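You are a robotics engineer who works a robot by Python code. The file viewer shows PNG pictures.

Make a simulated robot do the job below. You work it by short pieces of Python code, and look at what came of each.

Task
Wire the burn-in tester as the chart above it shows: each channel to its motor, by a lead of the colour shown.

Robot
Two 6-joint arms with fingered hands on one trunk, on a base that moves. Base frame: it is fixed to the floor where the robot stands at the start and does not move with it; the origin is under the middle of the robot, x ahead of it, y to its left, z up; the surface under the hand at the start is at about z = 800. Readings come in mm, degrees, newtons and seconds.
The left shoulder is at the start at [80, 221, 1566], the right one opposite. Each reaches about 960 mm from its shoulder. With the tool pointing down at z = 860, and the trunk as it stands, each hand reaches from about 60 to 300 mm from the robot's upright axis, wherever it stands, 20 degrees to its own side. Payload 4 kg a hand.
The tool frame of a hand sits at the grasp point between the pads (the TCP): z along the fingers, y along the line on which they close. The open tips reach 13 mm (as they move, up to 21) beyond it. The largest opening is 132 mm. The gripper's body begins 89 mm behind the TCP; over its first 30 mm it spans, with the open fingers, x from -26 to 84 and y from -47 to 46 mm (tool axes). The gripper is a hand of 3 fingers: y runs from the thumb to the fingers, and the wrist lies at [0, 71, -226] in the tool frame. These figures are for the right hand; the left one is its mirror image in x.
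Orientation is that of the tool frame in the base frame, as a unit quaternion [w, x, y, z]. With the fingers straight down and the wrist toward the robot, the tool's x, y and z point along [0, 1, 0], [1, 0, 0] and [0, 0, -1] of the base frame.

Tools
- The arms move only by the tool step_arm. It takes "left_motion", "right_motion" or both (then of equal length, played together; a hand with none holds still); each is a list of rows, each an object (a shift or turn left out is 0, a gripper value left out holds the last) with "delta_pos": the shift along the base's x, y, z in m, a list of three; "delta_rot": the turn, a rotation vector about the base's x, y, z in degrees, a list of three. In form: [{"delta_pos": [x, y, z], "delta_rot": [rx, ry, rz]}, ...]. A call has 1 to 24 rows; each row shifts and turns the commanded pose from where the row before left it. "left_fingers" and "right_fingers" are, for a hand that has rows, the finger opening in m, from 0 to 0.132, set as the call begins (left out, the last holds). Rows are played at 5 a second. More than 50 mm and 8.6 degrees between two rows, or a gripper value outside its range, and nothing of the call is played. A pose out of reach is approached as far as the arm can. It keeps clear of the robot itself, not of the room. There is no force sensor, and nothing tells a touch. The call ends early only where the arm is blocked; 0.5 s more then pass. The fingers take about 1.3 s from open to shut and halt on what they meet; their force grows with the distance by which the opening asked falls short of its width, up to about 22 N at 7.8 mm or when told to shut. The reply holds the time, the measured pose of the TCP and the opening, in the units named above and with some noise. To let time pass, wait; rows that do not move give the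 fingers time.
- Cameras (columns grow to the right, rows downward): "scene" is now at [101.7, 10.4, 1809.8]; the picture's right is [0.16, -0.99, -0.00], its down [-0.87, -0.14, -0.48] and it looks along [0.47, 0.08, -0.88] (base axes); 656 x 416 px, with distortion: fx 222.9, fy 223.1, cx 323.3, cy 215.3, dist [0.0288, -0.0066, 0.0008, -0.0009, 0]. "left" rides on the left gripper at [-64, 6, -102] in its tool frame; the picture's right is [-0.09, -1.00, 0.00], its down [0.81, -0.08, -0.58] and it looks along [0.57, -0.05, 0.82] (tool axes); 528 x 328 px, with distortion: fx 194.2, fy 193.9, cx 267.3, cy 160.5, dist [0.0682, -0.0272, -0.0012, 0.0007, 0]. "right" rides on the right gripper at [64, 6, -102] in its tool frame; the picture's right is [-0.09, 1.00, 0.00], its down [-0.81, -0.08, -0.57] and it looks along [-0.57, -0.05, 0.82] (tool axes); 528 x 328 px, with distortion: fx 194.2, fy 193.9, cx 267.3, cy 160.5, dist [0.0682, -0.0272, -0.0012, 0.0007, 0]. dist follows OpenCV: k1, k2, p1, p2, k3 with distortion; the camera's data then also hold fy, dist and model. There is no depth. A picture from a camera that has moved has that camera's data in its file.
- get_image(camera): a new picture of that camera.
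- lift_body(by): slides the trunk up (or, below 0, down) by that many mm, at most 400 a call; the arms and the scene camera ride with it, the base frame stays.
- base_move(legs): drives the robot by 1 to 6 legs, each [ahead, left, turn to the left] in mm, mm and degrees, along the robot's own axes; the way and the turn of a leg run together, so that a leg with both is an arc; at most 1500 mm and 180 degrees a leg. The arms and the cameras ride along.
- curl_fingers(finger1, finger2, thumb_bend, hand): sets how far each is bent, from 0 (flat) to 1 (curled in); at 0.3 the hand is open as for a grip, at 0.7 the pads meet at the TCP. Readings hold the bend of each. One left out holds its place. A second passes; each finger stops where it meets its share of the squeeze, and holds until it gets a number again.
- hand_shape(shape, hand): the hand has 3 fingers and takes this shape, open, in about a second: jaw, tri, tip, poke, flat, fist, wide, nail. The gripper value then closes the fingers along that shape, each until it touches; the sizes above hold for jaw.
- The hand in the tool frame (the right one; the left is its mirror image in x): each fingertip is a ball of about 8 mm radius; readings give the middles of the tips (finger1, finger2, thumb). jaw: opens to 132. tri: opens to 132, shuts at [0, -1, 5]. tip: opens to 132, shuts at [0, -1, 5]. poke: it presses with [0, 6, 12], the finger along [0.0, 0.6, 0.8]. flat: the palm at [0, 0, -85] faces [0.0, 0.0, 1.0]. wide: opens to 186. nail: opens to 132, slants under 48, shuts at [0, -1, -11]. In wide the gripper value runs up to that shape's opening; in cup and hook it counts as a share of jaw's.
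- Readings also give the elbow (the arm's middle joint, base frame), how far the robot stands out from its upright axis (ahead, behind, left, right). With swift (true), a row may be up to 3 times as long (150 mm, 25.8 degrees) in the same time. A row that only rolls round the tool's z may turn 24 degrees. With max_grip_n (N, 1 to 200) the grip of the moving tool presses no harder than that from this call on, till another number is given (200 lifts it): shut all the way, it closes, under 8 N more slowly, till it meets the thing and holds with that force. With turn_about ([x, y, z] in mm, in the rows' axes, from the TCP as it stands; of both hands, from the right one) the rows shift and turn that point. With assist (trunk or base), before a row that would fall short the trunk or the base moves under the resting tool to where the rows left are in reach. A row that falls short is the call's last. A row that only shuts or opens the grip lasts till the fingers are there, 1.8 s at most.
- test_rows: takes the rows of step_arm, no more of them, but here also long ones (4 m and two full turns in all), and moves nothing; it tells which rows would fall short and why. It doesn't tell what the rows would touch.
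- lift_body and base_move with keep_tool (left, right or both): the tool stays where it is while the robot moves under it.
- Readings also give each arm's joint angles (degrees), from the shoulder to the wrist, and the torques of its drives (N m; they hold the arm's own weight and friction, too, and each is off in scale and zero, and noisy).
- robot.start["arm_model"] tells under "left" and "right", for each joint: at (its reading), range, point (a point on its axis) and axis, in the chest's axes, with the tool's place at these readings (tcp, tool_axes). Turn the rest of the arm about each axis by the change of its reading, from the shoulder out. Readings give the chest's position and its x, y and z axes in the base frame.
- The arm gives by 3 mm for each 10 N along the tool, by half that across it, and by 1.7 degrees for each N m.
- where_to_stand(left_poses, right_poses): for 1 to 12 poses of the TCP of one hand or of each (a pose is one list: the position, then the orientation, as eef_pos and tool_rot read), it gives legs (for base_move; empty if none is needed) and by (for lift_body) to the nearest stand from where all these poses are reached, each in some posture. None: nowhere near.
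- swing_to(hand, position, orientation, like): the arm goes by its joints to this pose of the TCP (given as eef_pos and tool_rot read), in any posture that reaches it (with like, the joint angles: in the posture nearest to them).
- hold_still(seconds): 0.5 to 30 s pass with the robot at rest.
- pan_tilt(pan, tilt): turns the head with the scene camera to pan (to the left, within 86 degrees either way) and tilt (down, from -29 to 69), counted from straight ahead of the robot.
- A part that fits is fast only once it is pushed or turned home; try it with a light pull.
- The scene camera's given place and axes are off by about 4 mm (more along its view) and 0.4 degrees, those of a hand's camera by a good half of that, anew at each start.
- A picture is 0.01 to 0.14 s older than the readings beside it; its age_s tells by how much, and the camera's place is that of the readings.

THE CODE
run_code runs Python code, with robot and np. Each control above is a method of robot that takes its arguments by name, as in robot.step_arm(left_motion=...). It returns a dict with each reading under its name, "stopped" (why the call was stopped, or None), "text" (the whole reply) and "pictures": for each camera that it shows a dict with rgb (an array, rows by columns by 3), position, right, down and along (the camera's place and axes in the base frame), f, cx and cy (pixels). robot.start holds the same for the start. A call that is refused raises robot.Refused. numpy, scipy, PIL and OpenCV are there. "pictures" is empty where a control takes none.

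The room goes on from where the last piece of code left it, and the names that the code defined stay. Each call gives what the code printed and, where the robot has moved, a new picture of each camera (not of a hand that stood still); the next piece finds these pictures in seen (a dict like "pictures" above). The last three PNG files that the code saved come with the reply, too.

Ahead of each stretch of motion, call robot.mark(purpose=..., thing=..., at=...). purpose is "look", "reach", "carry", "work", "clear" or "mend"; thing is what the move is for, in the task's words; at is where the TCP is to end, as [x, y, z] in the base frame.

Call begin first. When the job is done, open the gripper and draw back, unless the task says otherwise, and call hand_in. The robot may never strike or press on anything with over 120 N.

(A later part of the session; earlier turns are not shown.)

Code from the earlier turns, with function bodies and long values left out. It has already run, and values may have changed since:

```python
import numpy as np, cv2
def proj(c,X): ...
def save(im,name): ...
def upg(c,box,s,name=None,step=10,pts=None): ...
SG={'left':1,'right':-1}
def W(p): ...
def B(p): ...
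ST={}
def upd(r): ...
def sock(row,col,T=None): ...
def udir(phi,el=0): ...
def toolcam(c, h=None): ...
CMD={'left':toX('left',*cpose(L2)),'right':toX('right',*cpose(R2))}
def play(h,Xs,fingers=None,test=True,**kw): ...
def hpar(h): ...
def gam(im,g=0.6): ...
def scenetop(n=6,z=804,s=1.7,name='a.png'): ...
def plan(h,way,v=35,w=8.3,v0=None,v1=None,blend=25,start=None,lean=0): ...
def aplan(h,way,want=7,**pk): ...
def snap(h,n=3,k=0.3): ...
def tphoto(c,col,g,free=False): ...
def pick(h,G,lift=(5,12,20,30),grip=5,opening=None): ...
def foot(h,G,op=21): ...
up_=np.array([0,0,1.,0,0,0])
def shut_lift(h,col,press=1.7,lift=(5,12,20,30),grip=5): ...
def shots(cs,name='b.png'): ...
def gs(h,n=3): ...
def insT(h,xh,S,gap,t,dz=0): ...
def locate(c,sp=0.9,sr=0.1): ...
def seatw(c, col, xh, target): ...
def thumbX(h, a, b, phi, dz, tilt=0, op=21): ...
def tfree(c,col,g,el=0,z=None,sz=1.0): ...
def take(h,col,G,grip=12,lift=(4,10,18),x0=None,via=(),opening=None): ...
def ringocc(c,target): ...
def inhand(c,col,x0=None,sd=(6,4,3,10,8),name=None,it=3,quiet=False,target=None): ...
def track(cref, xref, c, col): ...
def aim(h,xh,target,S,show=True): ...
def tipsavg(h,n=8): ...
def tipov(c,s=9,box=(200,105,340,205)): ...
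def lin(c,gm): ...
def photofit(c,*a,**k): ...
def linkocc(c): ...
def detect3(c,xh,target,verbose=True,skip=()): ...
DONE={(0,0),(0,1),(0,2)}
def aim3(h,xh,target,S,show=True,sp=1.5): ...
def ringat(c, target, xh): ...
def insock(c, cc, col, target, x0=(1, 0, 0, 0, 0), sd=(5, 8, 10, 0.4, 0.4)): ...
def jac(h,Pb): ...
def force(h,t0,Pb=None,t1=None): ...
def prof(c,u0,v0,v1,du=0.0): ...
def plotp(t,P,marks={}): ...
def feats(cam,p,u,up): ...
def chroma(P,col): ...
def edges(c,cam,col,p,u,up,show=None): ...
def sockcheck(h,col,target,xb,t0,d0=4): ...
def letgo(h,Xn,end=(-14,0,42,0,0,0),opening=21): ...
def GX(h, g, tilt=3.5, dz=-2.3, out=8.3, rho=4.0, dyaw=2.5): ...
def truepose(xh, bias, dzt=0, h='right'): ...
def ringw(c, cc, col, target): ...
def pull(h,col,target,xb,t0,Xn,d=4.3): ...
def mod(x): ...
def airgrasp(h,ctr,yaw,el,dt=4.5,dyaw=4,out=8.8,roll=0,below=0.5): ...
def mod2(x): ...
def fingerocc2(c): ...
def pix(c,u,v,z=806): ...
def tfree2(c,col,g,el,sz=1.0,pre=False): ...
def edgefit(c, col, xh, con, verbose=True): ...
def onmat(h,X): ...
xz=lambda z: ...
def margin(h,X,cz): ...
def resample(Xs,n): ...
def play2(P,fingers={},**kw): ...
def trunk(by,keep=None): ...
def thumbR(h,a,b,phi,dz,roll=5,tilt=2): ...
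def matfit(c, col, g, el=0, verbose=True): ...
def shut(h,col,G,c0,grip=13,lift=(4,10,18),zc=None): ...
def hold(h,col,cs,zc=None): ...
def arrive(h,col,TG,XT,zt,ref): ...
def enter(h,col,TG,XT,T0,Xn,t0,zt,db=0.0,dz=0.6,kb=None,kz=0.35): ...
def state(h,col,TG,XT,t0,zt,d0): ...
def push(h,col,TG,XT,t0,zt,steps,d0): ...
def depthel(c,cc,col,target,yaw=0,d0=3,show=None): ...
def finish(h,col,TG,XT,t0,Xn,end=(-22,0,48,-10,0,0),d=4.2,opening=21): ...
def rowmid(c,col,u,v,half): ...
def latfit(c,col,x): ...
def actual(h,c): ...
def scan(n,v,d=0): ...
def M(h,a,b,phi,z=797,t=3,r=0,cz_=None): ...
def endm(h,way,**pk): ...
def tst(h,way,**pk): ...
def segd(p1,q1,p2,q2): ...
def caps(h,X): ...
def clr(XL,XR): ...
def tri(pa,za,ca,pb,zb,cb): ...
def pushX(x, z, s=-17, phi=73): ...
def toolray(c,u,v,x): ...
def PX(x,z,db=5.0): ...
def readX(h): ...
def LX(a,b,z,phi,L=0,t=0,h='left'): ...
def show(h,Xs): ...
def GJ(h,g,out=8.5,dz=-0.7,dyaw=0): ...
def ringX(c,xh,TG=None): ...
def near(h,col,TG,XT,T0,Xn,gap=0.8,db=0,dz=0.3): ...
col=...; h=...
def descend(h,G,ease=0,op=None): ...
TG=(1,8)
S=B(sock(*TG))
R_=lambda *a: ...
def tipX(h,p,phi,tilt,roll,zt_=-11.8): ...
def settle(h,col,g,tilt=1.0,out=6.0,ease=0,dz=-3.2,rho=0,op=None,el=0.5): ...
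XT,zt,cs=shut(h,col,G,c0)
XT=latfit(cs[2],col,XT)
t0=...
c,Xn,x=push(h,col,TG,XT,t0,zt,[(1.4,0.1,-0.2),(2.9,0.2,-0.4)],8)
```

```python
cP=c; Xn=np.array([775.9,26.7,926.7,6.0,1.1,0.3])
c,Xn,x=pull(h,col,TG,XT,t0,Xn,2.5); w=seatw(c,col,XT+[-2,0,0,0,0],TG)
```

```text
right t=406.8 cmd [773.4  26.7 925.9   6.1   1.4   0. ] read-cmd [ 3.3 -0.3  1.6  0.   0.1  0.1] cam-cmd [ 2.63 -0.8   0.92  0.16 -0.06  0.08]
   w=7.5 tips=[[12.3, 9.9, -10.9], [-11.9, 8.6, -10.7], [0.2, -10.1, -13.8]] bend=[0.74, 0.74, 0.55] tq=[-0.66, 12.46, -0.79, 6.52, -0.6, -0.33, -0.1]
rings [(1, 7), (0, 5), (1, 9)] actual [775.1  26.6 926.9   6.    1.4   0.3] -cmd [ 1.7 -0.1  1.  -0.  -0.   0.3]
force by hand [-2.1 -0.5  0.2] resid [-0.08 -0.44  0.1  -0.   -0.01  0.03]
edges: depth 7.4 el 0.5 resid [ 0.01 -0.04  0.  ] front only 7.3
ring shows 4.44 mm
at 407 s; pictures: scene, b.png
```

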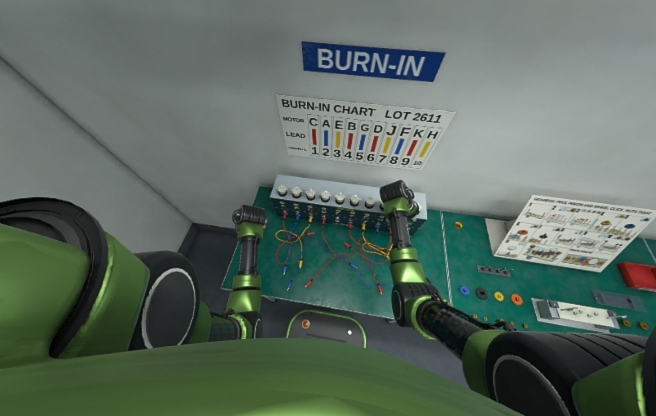

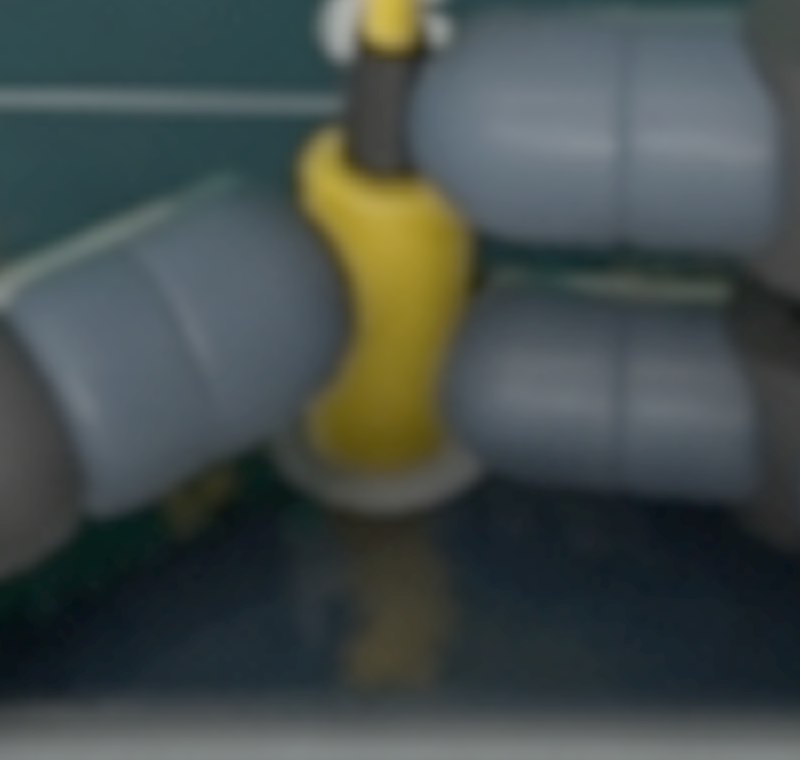

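```python
def regrip(h,Xn,S,depth,x=7.0,op=17,grip=16,above=0.6):
    X=CMD[h].copy(); Y=X.copy(); Y[:3]=X[:3]+(Xn[:3]-X[:3])*0.8
    Z=Y.copy(); Z[0]=S[0]+depth-20.5-x+11.3*np.sin(np.radians(X[4])); Z[2]=S[2]-11.3+above; Z[1]=Xn[1]+SG[h]*0.8
    robot.mark(purpose='work',thing='press the plug home',at=W(Z[:3]).round().tolist())
    play(h,[X,Y,Y,(Y+Z)/2,Z],fingers=op,test=False,max_grip_n=200)
    upd(robot.step_arm(**{h+'_motion':[{'delta_pos':[0,0,0]}],h+'_fingers':0.0},max_grip_n=grip))
regrip(h,Xn,S,7.4)
XT2=np.array([7.0,-1.0,-10.7,-5.5,1.0]); t1=list(ST[h+'_joint torques'])
c,Xn,x=sockcheck(h,col,TG,XT2,t0,8); w=seatw(c,col,XT2,TG)
```

```text
right t=409.8 cmd [774.2  25.8 923.9   6.1   1.4   0. ] read-cmd [ 0.7 -0.7  0.6  0.1 -0.2  0.3] cam-cmd [ 1.36 -0.49  0.36  0.01 -0.14  0.16]
   w=7.1 tips=[[12.1, 11.2, -12.0], [-12.3, 10.7, -10.5], [0.1, -11.2, -13.3]] bend=[0.73, 0.73, 0.56] tq=[-0.76, 14.3, -0.88, 6.86, -0.4, 0.1, 0.04]
rings [(1, 7), (0, 5), (1, 9)] actual [773.8  25.8 924.3   6.    1.2   0.4] -cmd [-0.4 -0.   0.4 -0.1 -0.2  0.4]
force by hand [-0.2  0.4  0.1] resid [-0.43 -1.17  0.17 -0.05 -0.01  0.04]
edges: depth 7.0 el -0.5 resid [ 0.03 -0.09  0.01] front only 7.1
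ring shows 4.49 mm
at 410 s; pictures: scene, b.png
```

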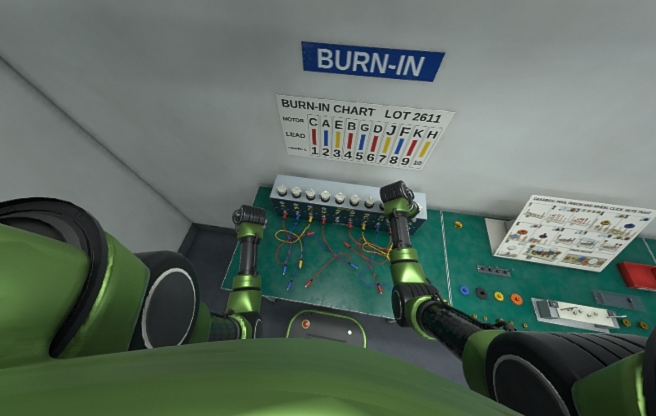

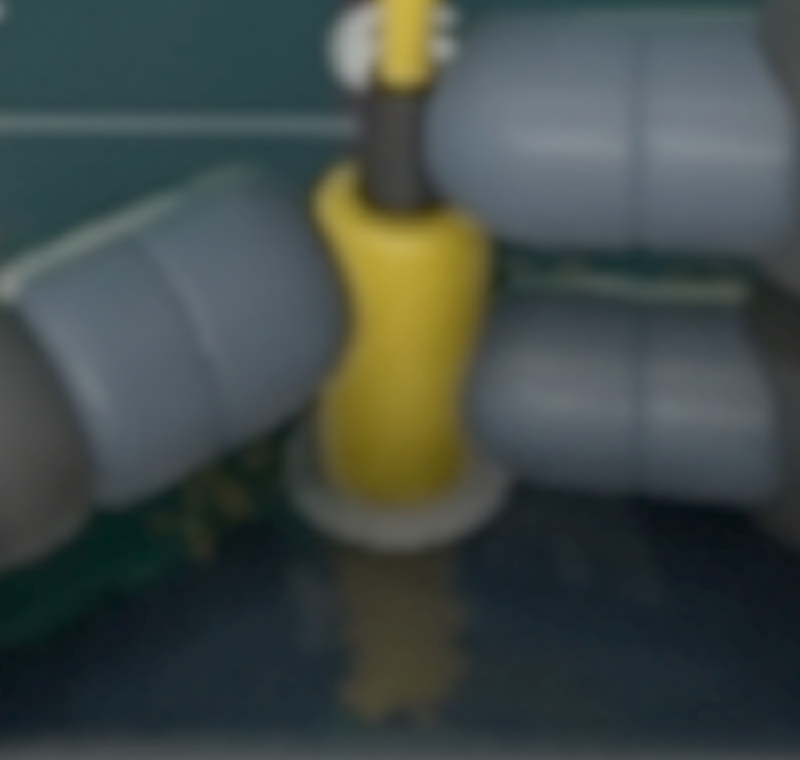

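```python
zt2=-10.8
c,Xn,x=push(h,col,TG,XT2,t0,zt2,[(2.5,0.1,0.1),(5,0.2,0.3),(7,0.4,0.4)],8); w=seatw(c,col,XT2+[-0.7,0,0,0,0],TG)
```

```text
right t=410.7 cmd [781.2  26.2 924.3   6.1   1.4   0. ] read-cmd [-5.1 -0.5  0.3  0.  -0.4  0.1] cam-cmd [-4.67  0.08 -0.28 -0.02 -0.35  0.18]
   w=7.1 tips=[[12.1, 11.2, -12.0], [-12.3, 10.7, -10.5], [0.1, -11.2, -13.3]] bend=[0.73, 0.73, 0.56] tq=[-1.34, 20.82, -0.98, 8.89, -0.43, 2.54, 1.13]
rings [(1, 7), (0, 5), (1, 9)] actual [775.   25.9 924.    5.9   1.    0.4] -cmd [-6.2 -0.4 -0.3 -0.1 -0.4  0.4]
force by hand [11.8  1.3 -1.6] resid [-0.26 -1.47  0.35 -0.05  0.08 -0.05]
edges: depth 7.1 el -0.4 resid [ 0.03 -0.11  0.01] front only 7.2
tip [ 8.4  -0.21  0.25] [ 0.44 -0.02]
edgefit [  5.55  -1.   -10.66  -5.5    1.41] tip z -10.2 [ 0.03 -0.1   0.01 -0.  ]
ring shows 4.34 mm
at 411 s; pictures: scene, b.png
```

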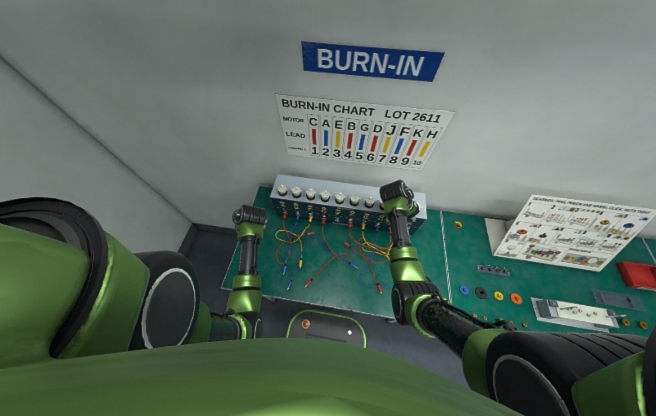

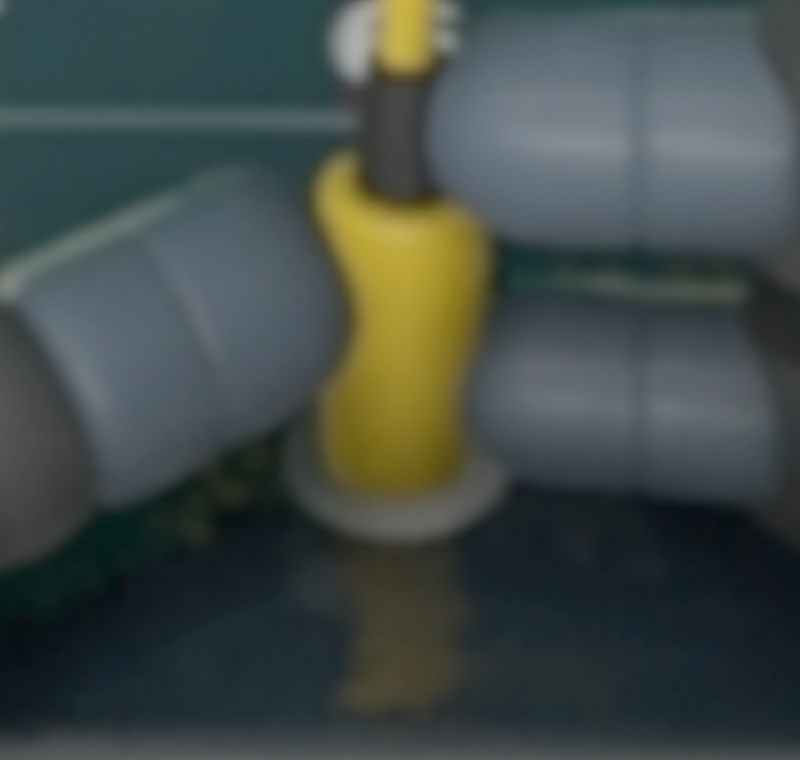

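```python
DONE.add(TG); Xr=Xn.copy(); Xr[0]-=0.8
X=CMD[h].copy(); Y=X.copy(); Y[:3]=Xr[:3]
play(h,[X,(X+Y)/2,Y],test=False)
letgo(h,Y,(-30,-4,40,-3,5,0),21)
cR=gs(h,6); upg(cR,(190,60,350,220),6,'b.png')
h='left'; col='b'; gb=[475,431,172]
G=GX(h,gb,tilt=3,rho=0,dyaw=3,out=6,dz=-3.2)
robot.mark(purpose='reach',thing='blue lead for channel 5',at=W(G[:3]).round().tolist())
Xs=aplan(h,[LX(600,520,875,50,18),LX(510,450,845,125,14),G+up_*24],v=35,want=4)
if show(h,Xs):
    play(h,Xs,fingers=21); c=snap(h,5); g,im=matfit(c,col,gb,1); save(im,'a.png'); cs_=scenetop(name='c.png')
```

```text
right t=414.1 cmd [743.7  21.9 964.    3.1   6.4   0. ] read-cmd [ 1.8  1.7  0.9  0.  -0.1  0.2] cam-cmd [ 1.87  0.48  0.94  0.08 -0.19 -0.01]
   w=21.4 tips=[[12.6, 18.5, -10.7], [-12.1, 19.1, -11.0], [-0.4, -19.9, -12.2]] bend=[0.69, 0.69, 0.48] tq=[-0.29, 11.62, -1.04, 6.74, -0.51, 0.01, 0.04]
plan rows 22 lean 8 margin 8.2
22 rows, margins [48, 43, 36, 31, 26, 22, 19, 16, 13, 11, 9, 8, 8, 9, 11, 14, 16, 17, 18, 18, 19, 20, 21] err 0.0
left t=419.0 cmd [480.5 430.5 818.2 169.    3.    0. ] read-cmd [ 0.5  0.1 -0.3  0.1  0.1  0. ] cam-cmd [-0.25 -0.87  0.5   0.14  0.12  0.02]
   w=19.7 tips=[[-11.8, 18.5, -10.7], [12.1, 18.6, -9.7], [-0.3, -18.4, -11.3]] bend=[0.69, 0.69, 0.48] tq=[-0.1, -1.16, 0.01, 3.86, 0.97, -0.03, -0.11]
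on mat [479.64 428.47 170.53   3.51  -0.05] z 806.1 rms 8.2
matfit [478.73 428.63 170.53 805.87   1.7 ] [ 0.15 -0.51  0.04]
at 419 s; pictures: scene, right, left, b.png, a.png, c.png
```

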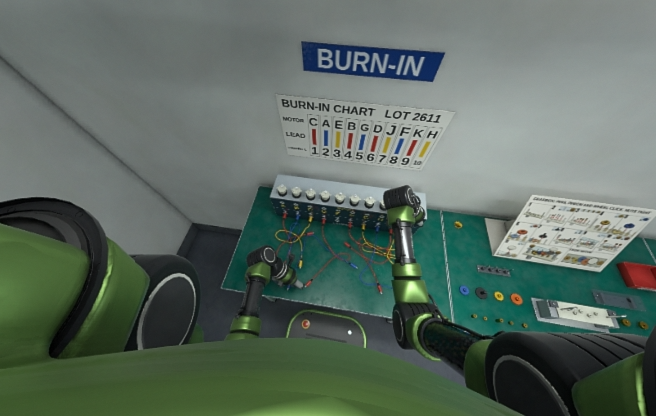

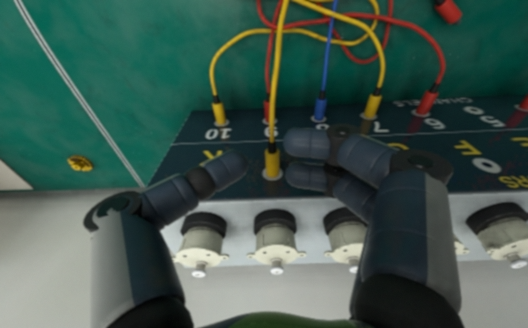

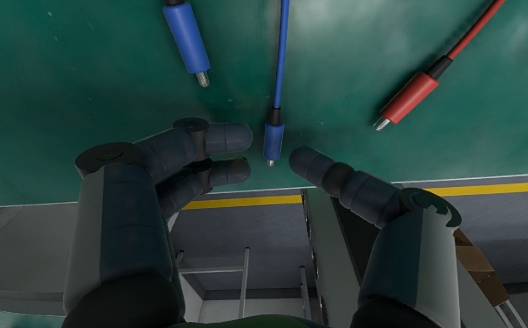

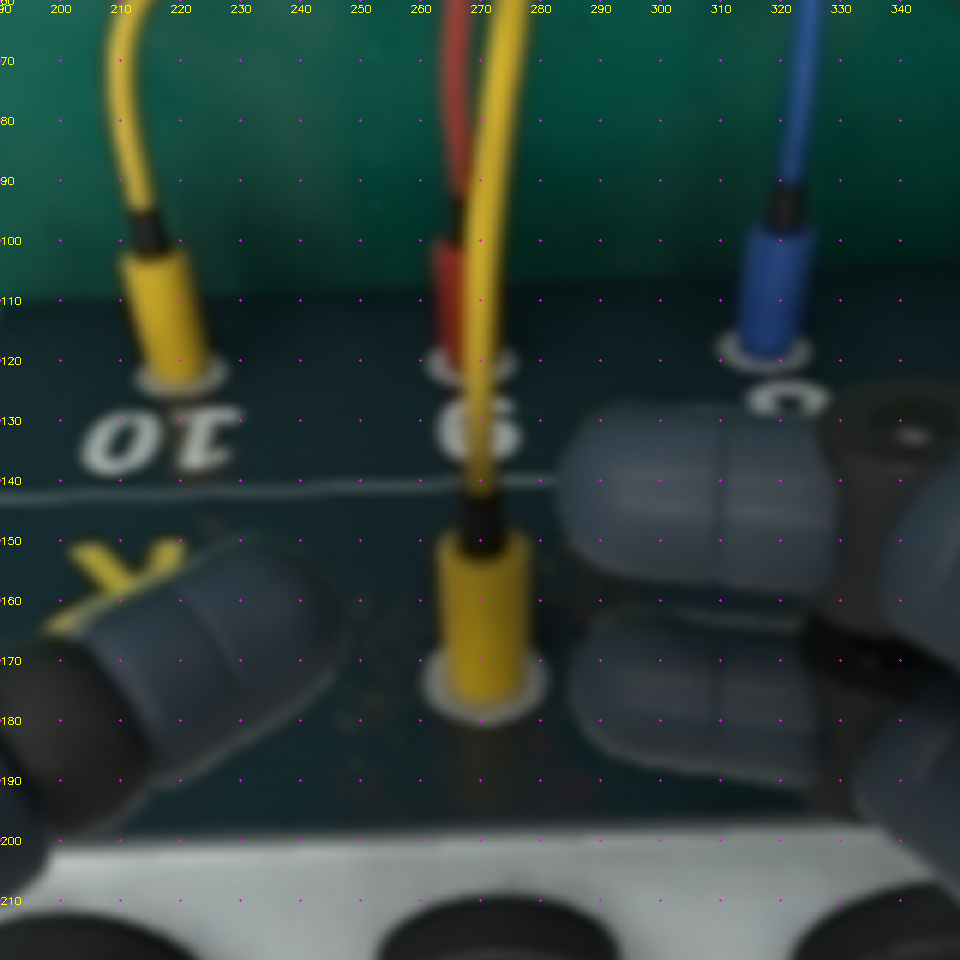

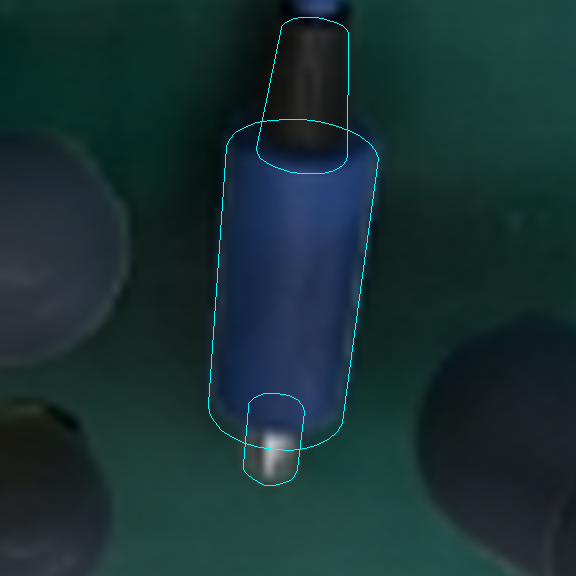

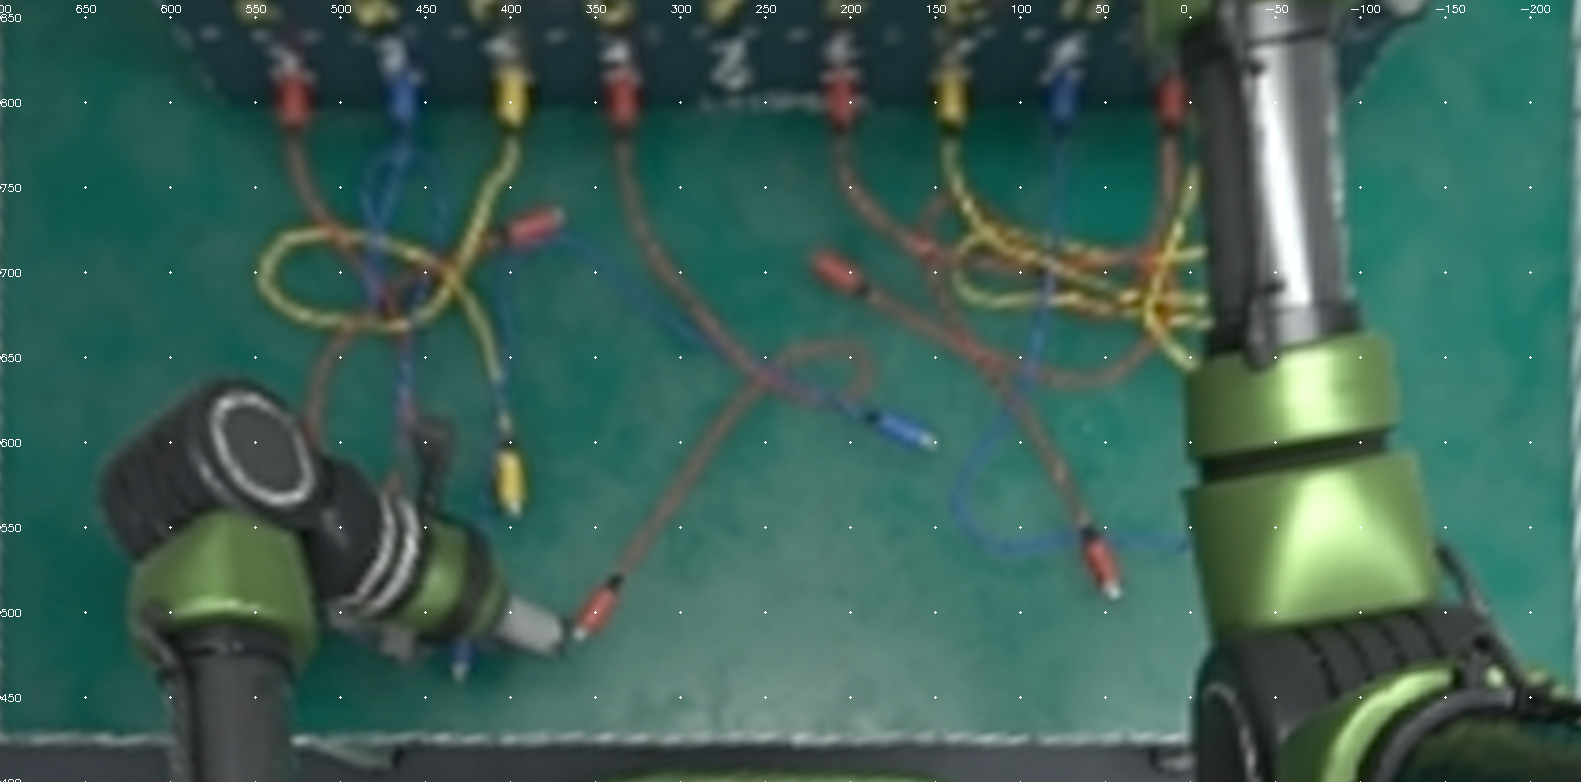

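```python
G,c0=settle(h,col,g,tilt=3.0,out=6.0)
```

```text
left t=420.1 cmd [484.2 428.  802.2 167.5   3.    0. ] read-cmd [ 0.7 -0.4 -1.2  0.1  0.  -0.1] cam-cmd [ 0.13  0.54  0.2   0.28 -0.05  0.09]
   w=19.7 tips=[[-11.8, 18.5, -10.7], [12.1, 18.6, -9.7], [-0.3, -18.4, -11.3]] bend=[0.69, 0.69, 0.48] tq=[-0.85, -0.1, -0.25, 3.89, 0.84, -0.04, -0.18]
on mat [480.08 428.8  170.83   3.59  -0.13] z 806.0 rms 7.1
matfit [479.18 428.94 170.83 805.82   1.46] [ 0.21 -0.71  0.06]
left t=420.9 cmd [484.6 428.4 794.2 167.8   3.    0. ] read-cmd [-0.2 -2.3  3.4 -0.3  0.1  0.2] cam-cmd [-0.46 -1.49  4.41 -0.21  0.02  0.3 ]
   w=21.3 tips=[[-11.8, 18.5, -10.7], [12.1, 18.6, -9.7], [0.3, -18.4, -13.1]] bend=[0.69, 0.69, 0.48] tq=[0.11, 0.12, -0.25, 2.43, 0.21, 0.88, -0.36]
inhand [ 6.27  0.83 -5.53 -2.92 -1.75] rms 6.5
edgefit [ 5.63  0.83 -7.28 -2.92  1.26] tip z -6.8 [ 0.23 -0.77  0.07  0.01]
at [484.18 426.89 799.35 167.62   3.02   0.3 ]
at 421 s; pictures: scene, left, b.png
```

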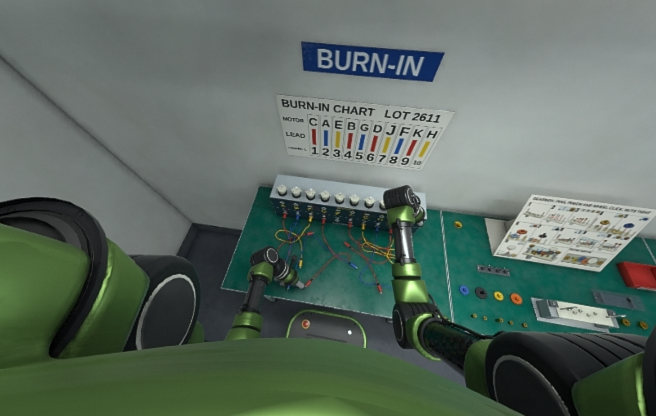

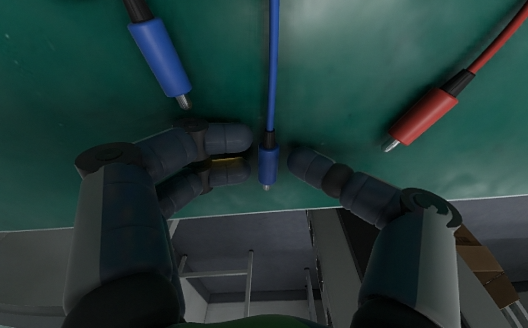

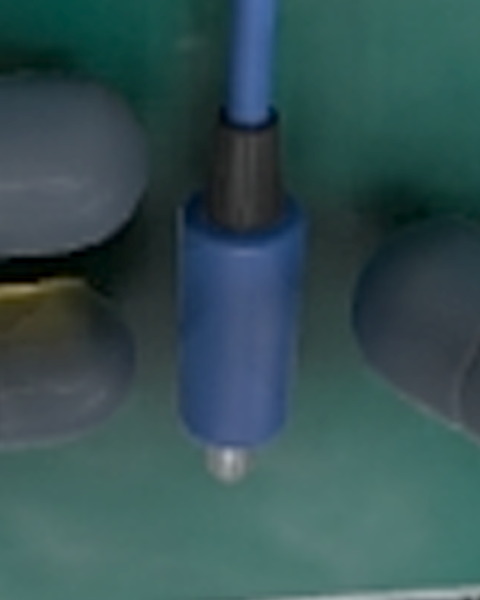

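```python
def trim(h,G,dx):
    s=np.r_[-udir(G[3])[:2]*dx,0,0,0,0]; G2=G+s
    play(h,[G,G+up_*5+s*0.5,G2+up_*5,G2],test=False); c0=gs(h,4); return G2,c0
G,c0=trim(h,G,1.5)
XT,zt,cs=shut(h,col,G,c0); XT=latfit(cs[2],col,XT); print(XT,zt)
```

```text
left t=422.1 cmd [486.1 428.1 794.2 167.8   3.    0. ] read-cmd [-0.4 -1.9  4.4 -0.3 -0.   0.4] cam-cmd [ 0.36 -1.51  5.22 -0.27  0.02  0.4 ]
   w=20.9 tips=[[-12.0, 18.0, -9.7], [12.1, 18.6, -9.7], [0.0, -18.2, -12.2]] bend=[0.69, 0.69, 0.48] tq=[0.19, -1.0, -0.35, 2.21, -0.06, 1.1, -0.34]
left t=423.1 cmd [486.1 428.1 794.2 167.8   3.    0. ] read-cmd [ 0.1 -0.   3.5 -0.1  0.1  0. ] cam-cmd [ 1.33 -1.47  1.8  -0.07 -0.01 -0.06]
   w=7.4 tips=[[-12.1, 9.8, -11.3], [11.8, 10.9, -10.7], [-0.1, -13.1, -13.2]] bend=[0.74, 0.73, 0.54] tq=[-0.79, -1.57, -0.33, 1.18, -0.16, 0.47, -0.09]
left t=424.7 cmd [486.1 428.1 812.2 167.8   3.    0. ] read-cmd [ 0.9 -1.3 -0.4 -0.2  0.1 -0.2] cam-cmd [-0.25 -0.25  0.18 -0.21  0.2  -0.08]
   w=6.5 tips=[[-11.3, 9.0, -11.1], [12.1, 9.4, -10.2], [0.3, -12.4, -14.2]] bend=[0.74, 0.74, 0.55] tq=[-0.41, -0.98, -0.33, 4.65, 0.78, -0.06, -0.07]
height read 796.7
inhand [ 7.72 -1.66 -7.17 -5.65 -0.34] rms 6.8
inhand [ 8.7  -1.59 -5.91 -5.13 -1.09] rms 6.1
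edgefit [ 7.8  -1.66 -8.22 -5.65  1.42] tip z -7.7 [ 0.2  -0.69  0.06  0.01]
edgefit [  9.91  -1.59 -12.53  -5.13 -22.61] tip z -20.4 [ 0.08 -0.2  -0.   -0.  ]
latfit [  9.91  -0.3  -12.53  -0.3  -22.61] widths 8.3 24.4
[  9.91  -0.3  -12.53  -0.3  -22.61] -8.713918249655341
at 425 s; pictures: scene, left, b.png
```

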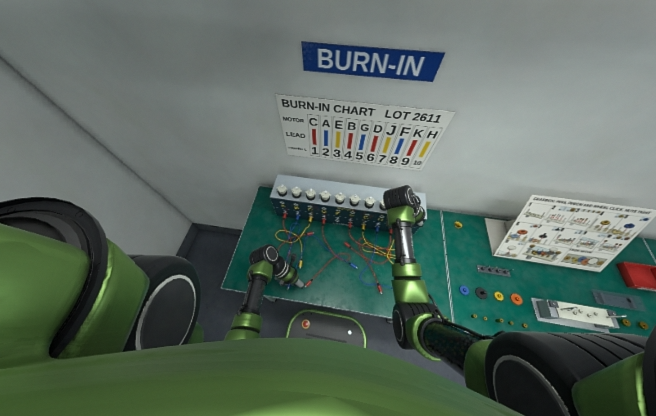

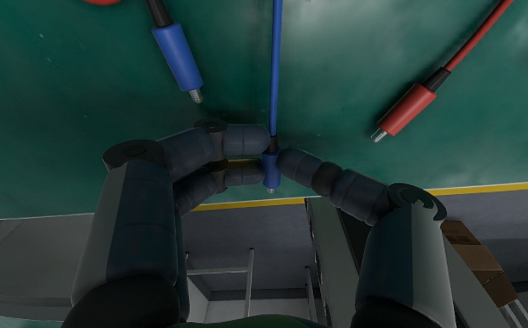

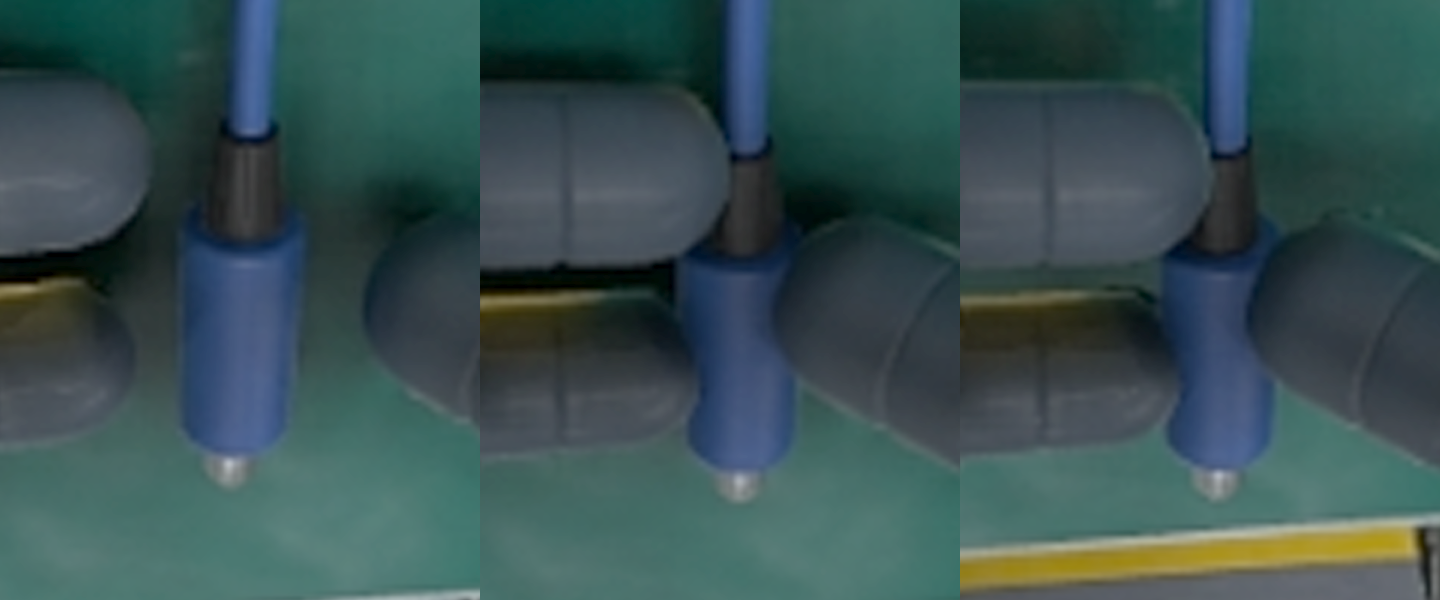

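```python
XT=np.array([7.8,-1.6,-8.2,-5.4,1.5]); zt=-8.4; XT=latfit(cs[2],col,XT)
TG=(0,4); S=B(sock(*TG)); T0=4.5
F=insT(h,XT,S,5,T0,0.3); print(F)
robot.mark(purpose='carry',thing='blue lead to channel 5',at=W(F[:3]).round().tolist())
way=[LX(505,425,860,150,10,3),LX(560,385,895,100,24,3),LX(620,305,885,48,20,3),LX(690,275,855,10,6,4),F+[-18,0,2,0,0,0],F]
PL=plan(h,way,v=34,v0=14,v1=7)
XR=np.array([660,-60,945,-10,14,0.]); PR=plan('right',[XR],v=30)
n=len(PL)-1; PRs=np.vstack([PR,np.repeat(PR[-1:],n+1-len(PR),0)])
print([clr(a,b) for a,b in zip(PL,PRs)])
if show(h,PL) and show('right',PR):
    play2({'left':PL,'right':PRs}); c,Xn,xe,t0=arrive(h,col,TG,XT,zt,cs[2]); cs_=scenetop(name='c.png')
```

```text
latfit [ 7.8 -2.  -8.2 -5.3  1.5] widths 8.7 14.8
[760.77 272.41 829.97  -5.2    4.5    0.  ]
[335, 327, 317, 309, 302, 293, 285, 275, 267, 259, 251, 241, 230, 209, 188, 171, 157, 145, 134, 124, 119, 125, 133, 140, 144]
24 rows, margins [22, 19, 17, 14, 12, 11, 10, 9, 9, 8, 6, 4, 3, 2, 3, 3, 4, 5, 7, 9, 13, 19, 24, 27, 28] err 0.0
6 rows, margins [17, 17, 18, 19, 21, 22, 23] err 0.0
left t=430.9 cmd [760.8 272.4 830.   -5.2   4.5   0. ] read-cmd [-0.6 -0.9 -0.7 -0.1 -0.1 -0.3] cam-cmd [ 0.37  0.46  0.89 -0.06 -0.13 -0.11]
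   w=6.5 tips=[[-11.3, 9.0, -11.1], [12.1, 9.4, -10.2], [0.3, -12.4, -14.2]] bend=[0.74, 0.74, 0.55] tq=[-1.59, 15.52, 0.27, 4.12, -0.02, -0.12, -0.24]
rings [(0, 5)] actual-cmd [ 0.26  0.22  0.75 -0.07 -0.13 -0.12] tip [-4.72  0.19  0.98] [0.05 2.84]
edgefit [ 7.3  -2.   -8.06 -5.3   2.63] tip z -7.1 [-0.03  0.1  -0.01  0.  ]
at 431 s; pictures: scene, right, left, b.png, a.png, c.png
```

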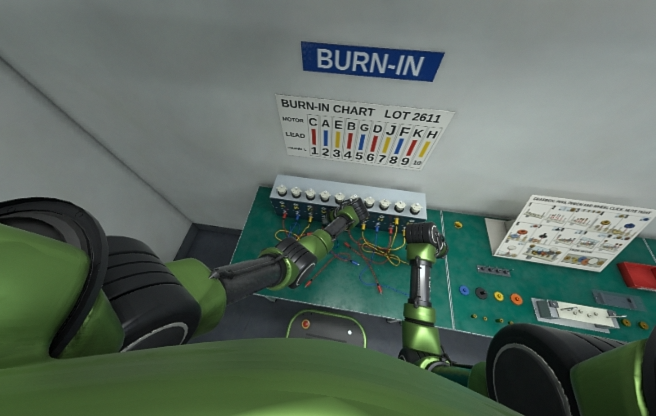

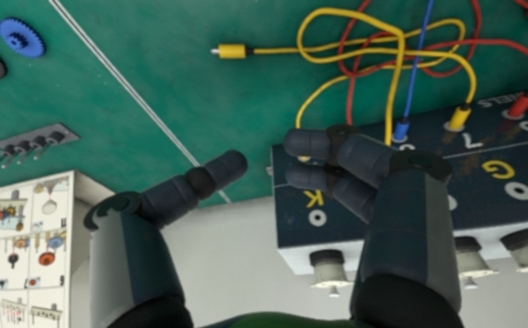

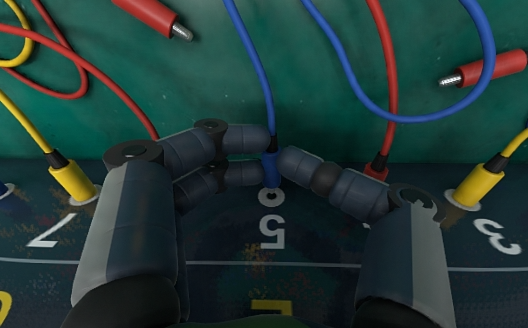

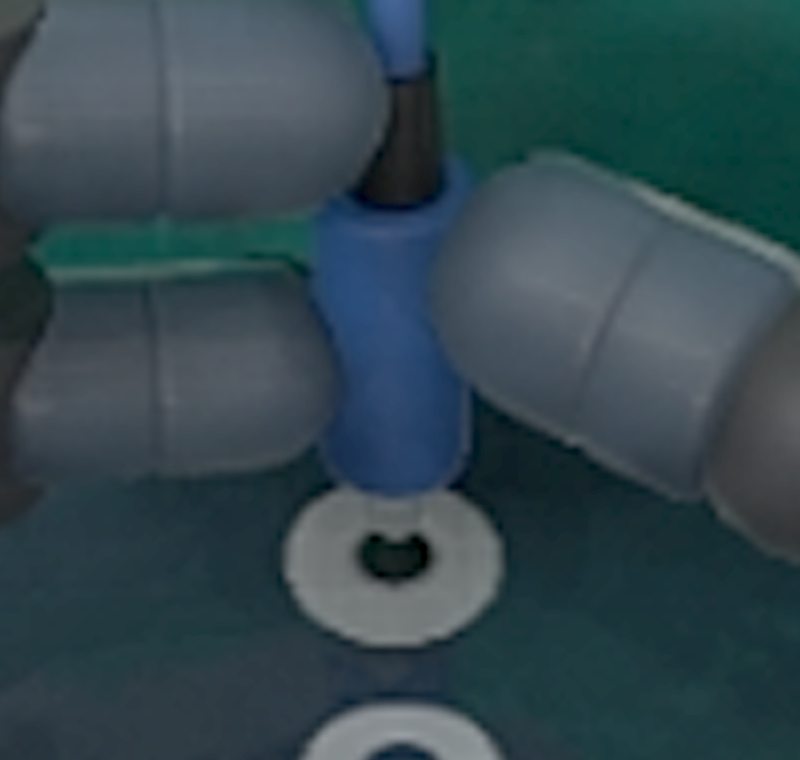

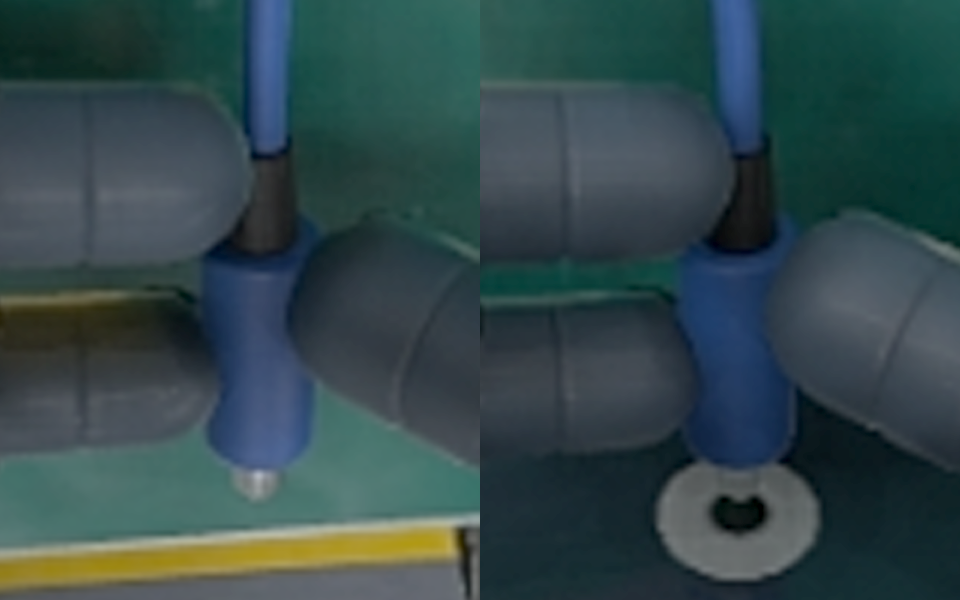

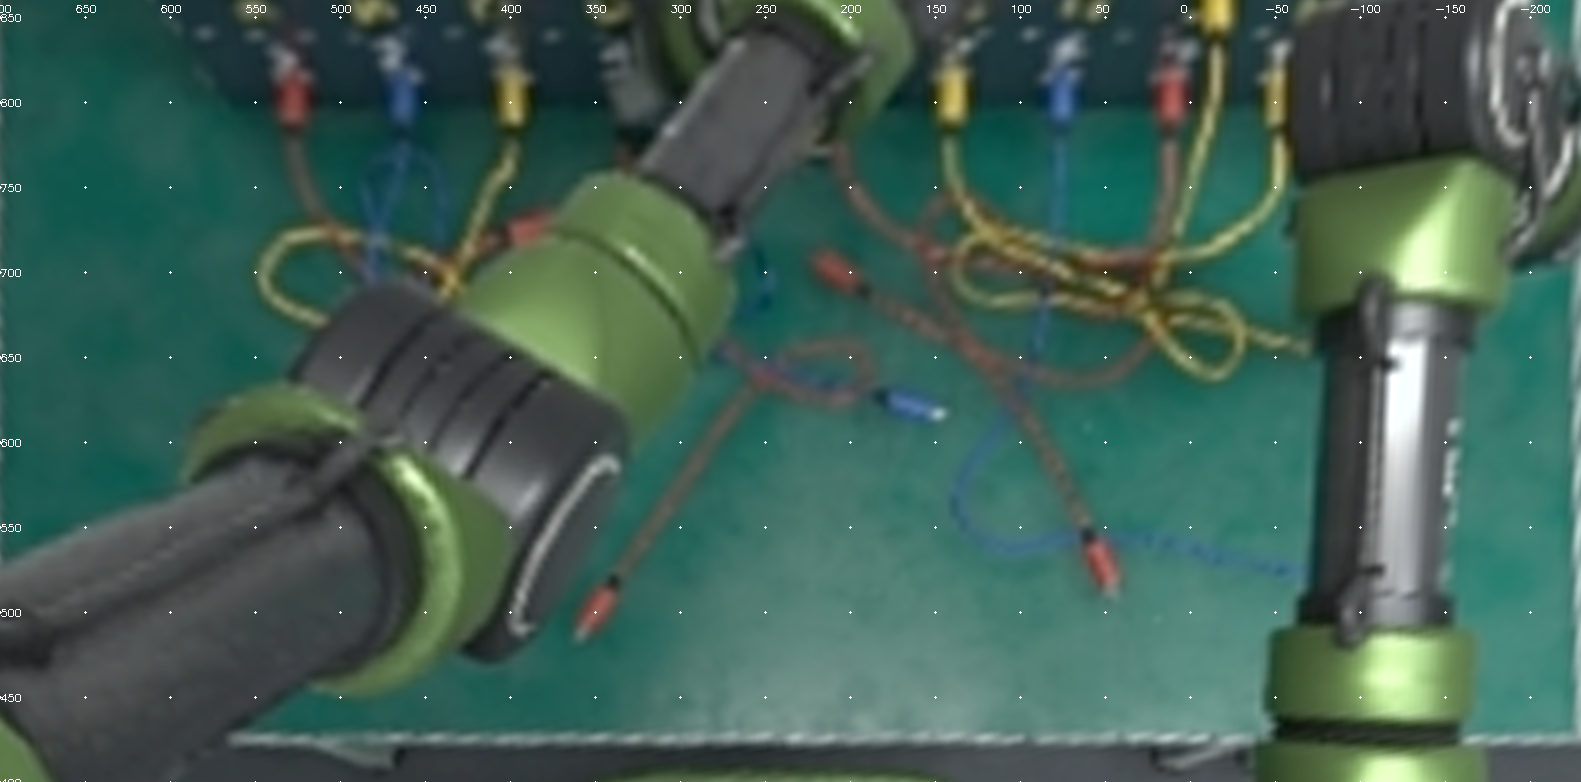

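```python
import inspect
XT[0]=7.4; XT[4]=2.3
c,Xn=near(h,col,TG,XT,T0,Xn,gap=1,db=0,dz=0.3)
shots((c,),'a.png')
```

```text
left t=431.8 cmd [765.1 272.4 830.3  -5.2   4.5   0. ] read-cmd [-0.8 -0.3 -1.4 -0.1 -0.1 -0.2] cam-cmd [ 0.22  0.28  0.09 -0.07 -0.11 -0.22]
   w=6.0 tips=[[-11.3, 9.0, -11.1], [11.9, 8.5, -10.7], [-0.1, -10.7, -14.2]] bend=[0.74, 0.74, 0.55] tq=[-0.89, 16.5, -0.26, 4.07, -0.15, 0.09, -0.05]
rings [(0, 5)] actual-cmd [ 0.01 -0.43 -0.18 -0.08 -0.12 -0.23] tip [-0.97 -0.44  0.05] [0.04 2.04]
at 432 s; pictures: scene, left, b.png, a.png
```

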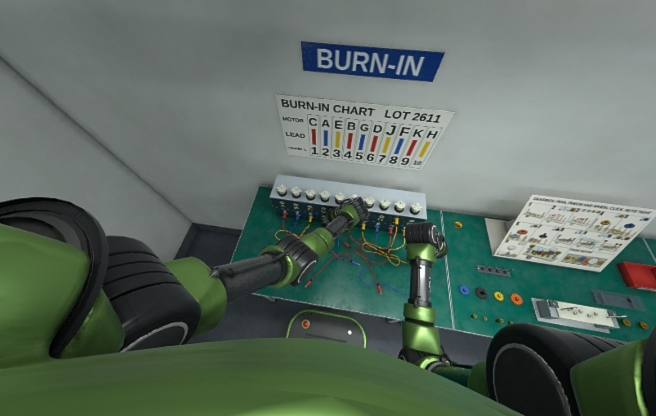

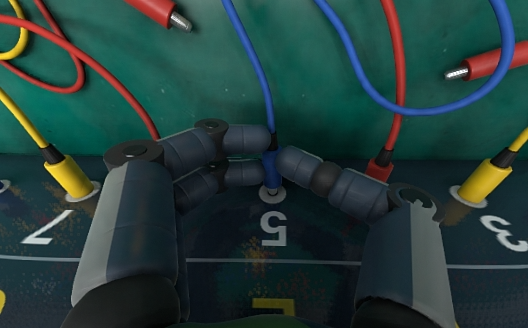

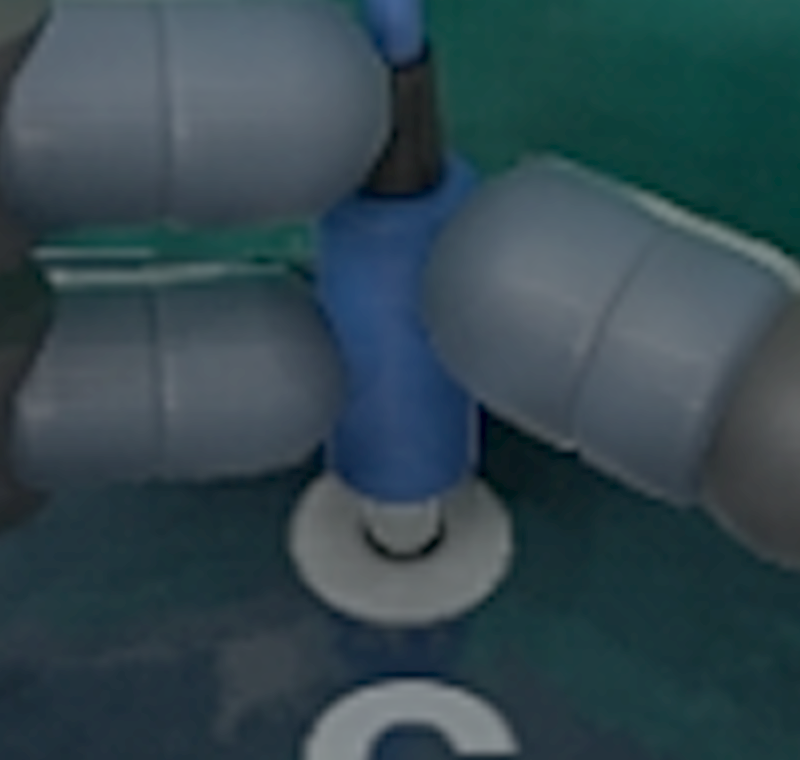

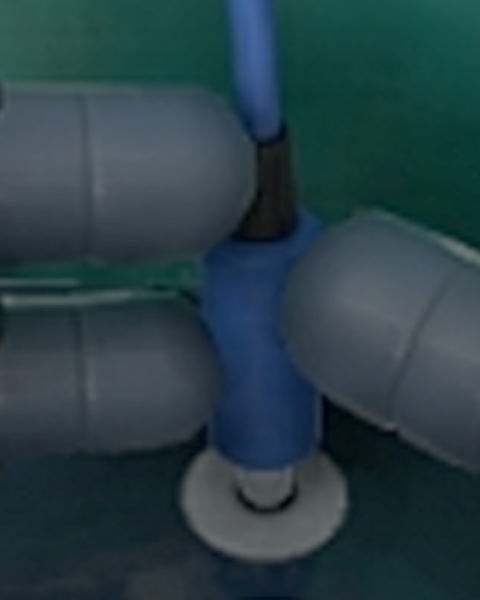

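```python
c,Xn,x=push(h,col,TG,XT,t0,zt,[(3.2,0.15,0.3)],2)
```

```text
left t=432.8 cmd [768.3 272.5 830.6  -5.2   4.5   0. ] read-cmd [-2.1 -1.2 -1.5 -0.1 -0.1 -0.2] cam-cmd [ 0.43  0.17 -0.08 -0.16 -0.08 -0.22]
   w=5.0 tips=[[-11.3, 9.0, -11.1], [11.9, 8.5, -10.7], [0.2, -11.7, -13.1]] bend=[0.74, 0.74, 0.55] tq=[0.0, 18.39, -0.26, 4.52, -0.42, 0.44, 0.2]
rings [(0, 5)] actual [768.3 271.5 829.9  -5.4   4.4  -0.2] -cmd [-0.1 -1.  -0.7 -0.2 -0.1 -0.2]
force by hand [ 4.4  0.8 -1.7] resid [-0.38 -1.42  0.32 -0.14  0.07 -0.1 ]
edges: depth 1.1 el 10.2 resid [-0.06  0.15  0.01] front only -1.3
tip [ 2.15 -0.92 -0.12] [-0.05  2.07]
edgefit [ 4.16 -2.   -8.49 -5.3  -1.26] tip z -8.9 [-0.06  0.21 -0.01  0.  ]
at 433 s; pictures: scene, b.png
```

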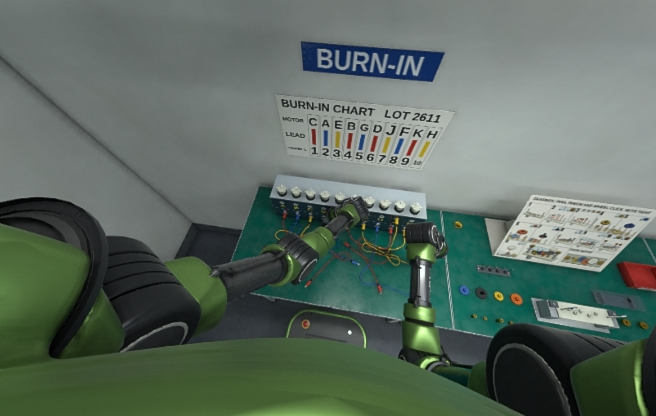

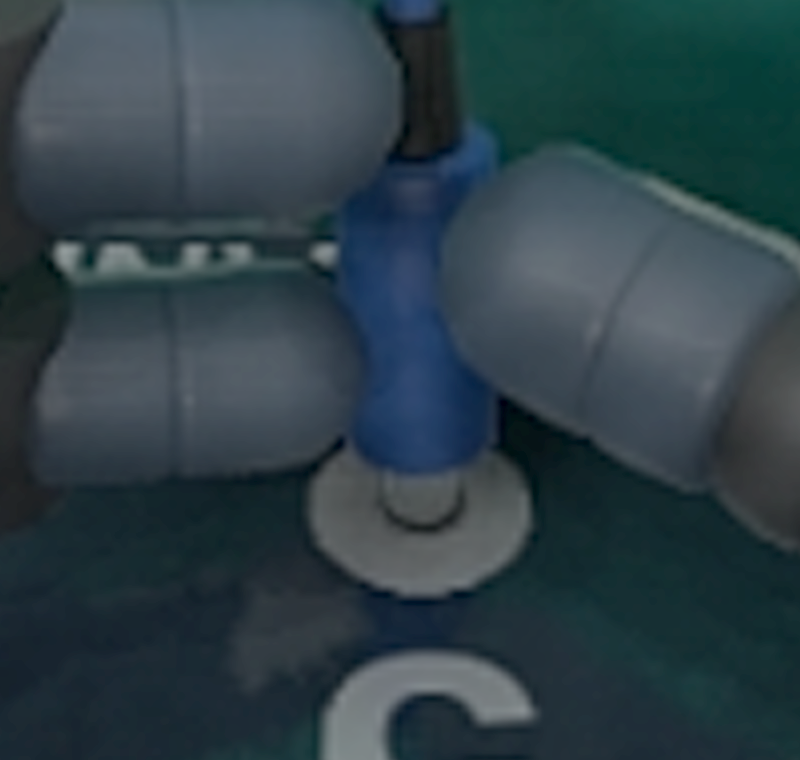

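```python
cA=c
c2=gs(h,8)
m=proj(toolcam(c2),hpar(h)(XT)[0]); box=(m[0]-36,m[1]-42,m[0]+36,m[1]+45)
save(np.hstack([gam(upg(q,box,9,step=0)) for q in (cs[2],c2)]),'a.png')
print(ST['left_fingertips'],ST['left_joint torques'])
```

```text
left t=432.8 cmd [768.3 272.5 830.6  -5.2   4.5   0. ] read-cmd [-2.1 -1.2 -1.5 -0.1 -0.1 -0.2] cam-cmd [ 0.43  0.17 -0.08 -0.16 -0.08 -0.22]
   w=5.0 tips=[[-11.3, 9.0, -11.1], [11.9, 8.5, -10.7], [0.2, -11.7, -13.1]] bend=[0.74, 0.74, 0.55] tq=[0.0, 18.39, -0.26, 4.52, -0.42, 0.44, 0.2]
[[-11.3, 9.0, -11.1], [11.9, 8.5, -10.7], [0.2, -11.7, -13.1]] [0.0, 18.39, -0.26, 4.52, -0.42, 0.44, 0.2]
at 433 s; pictures: a.png
```

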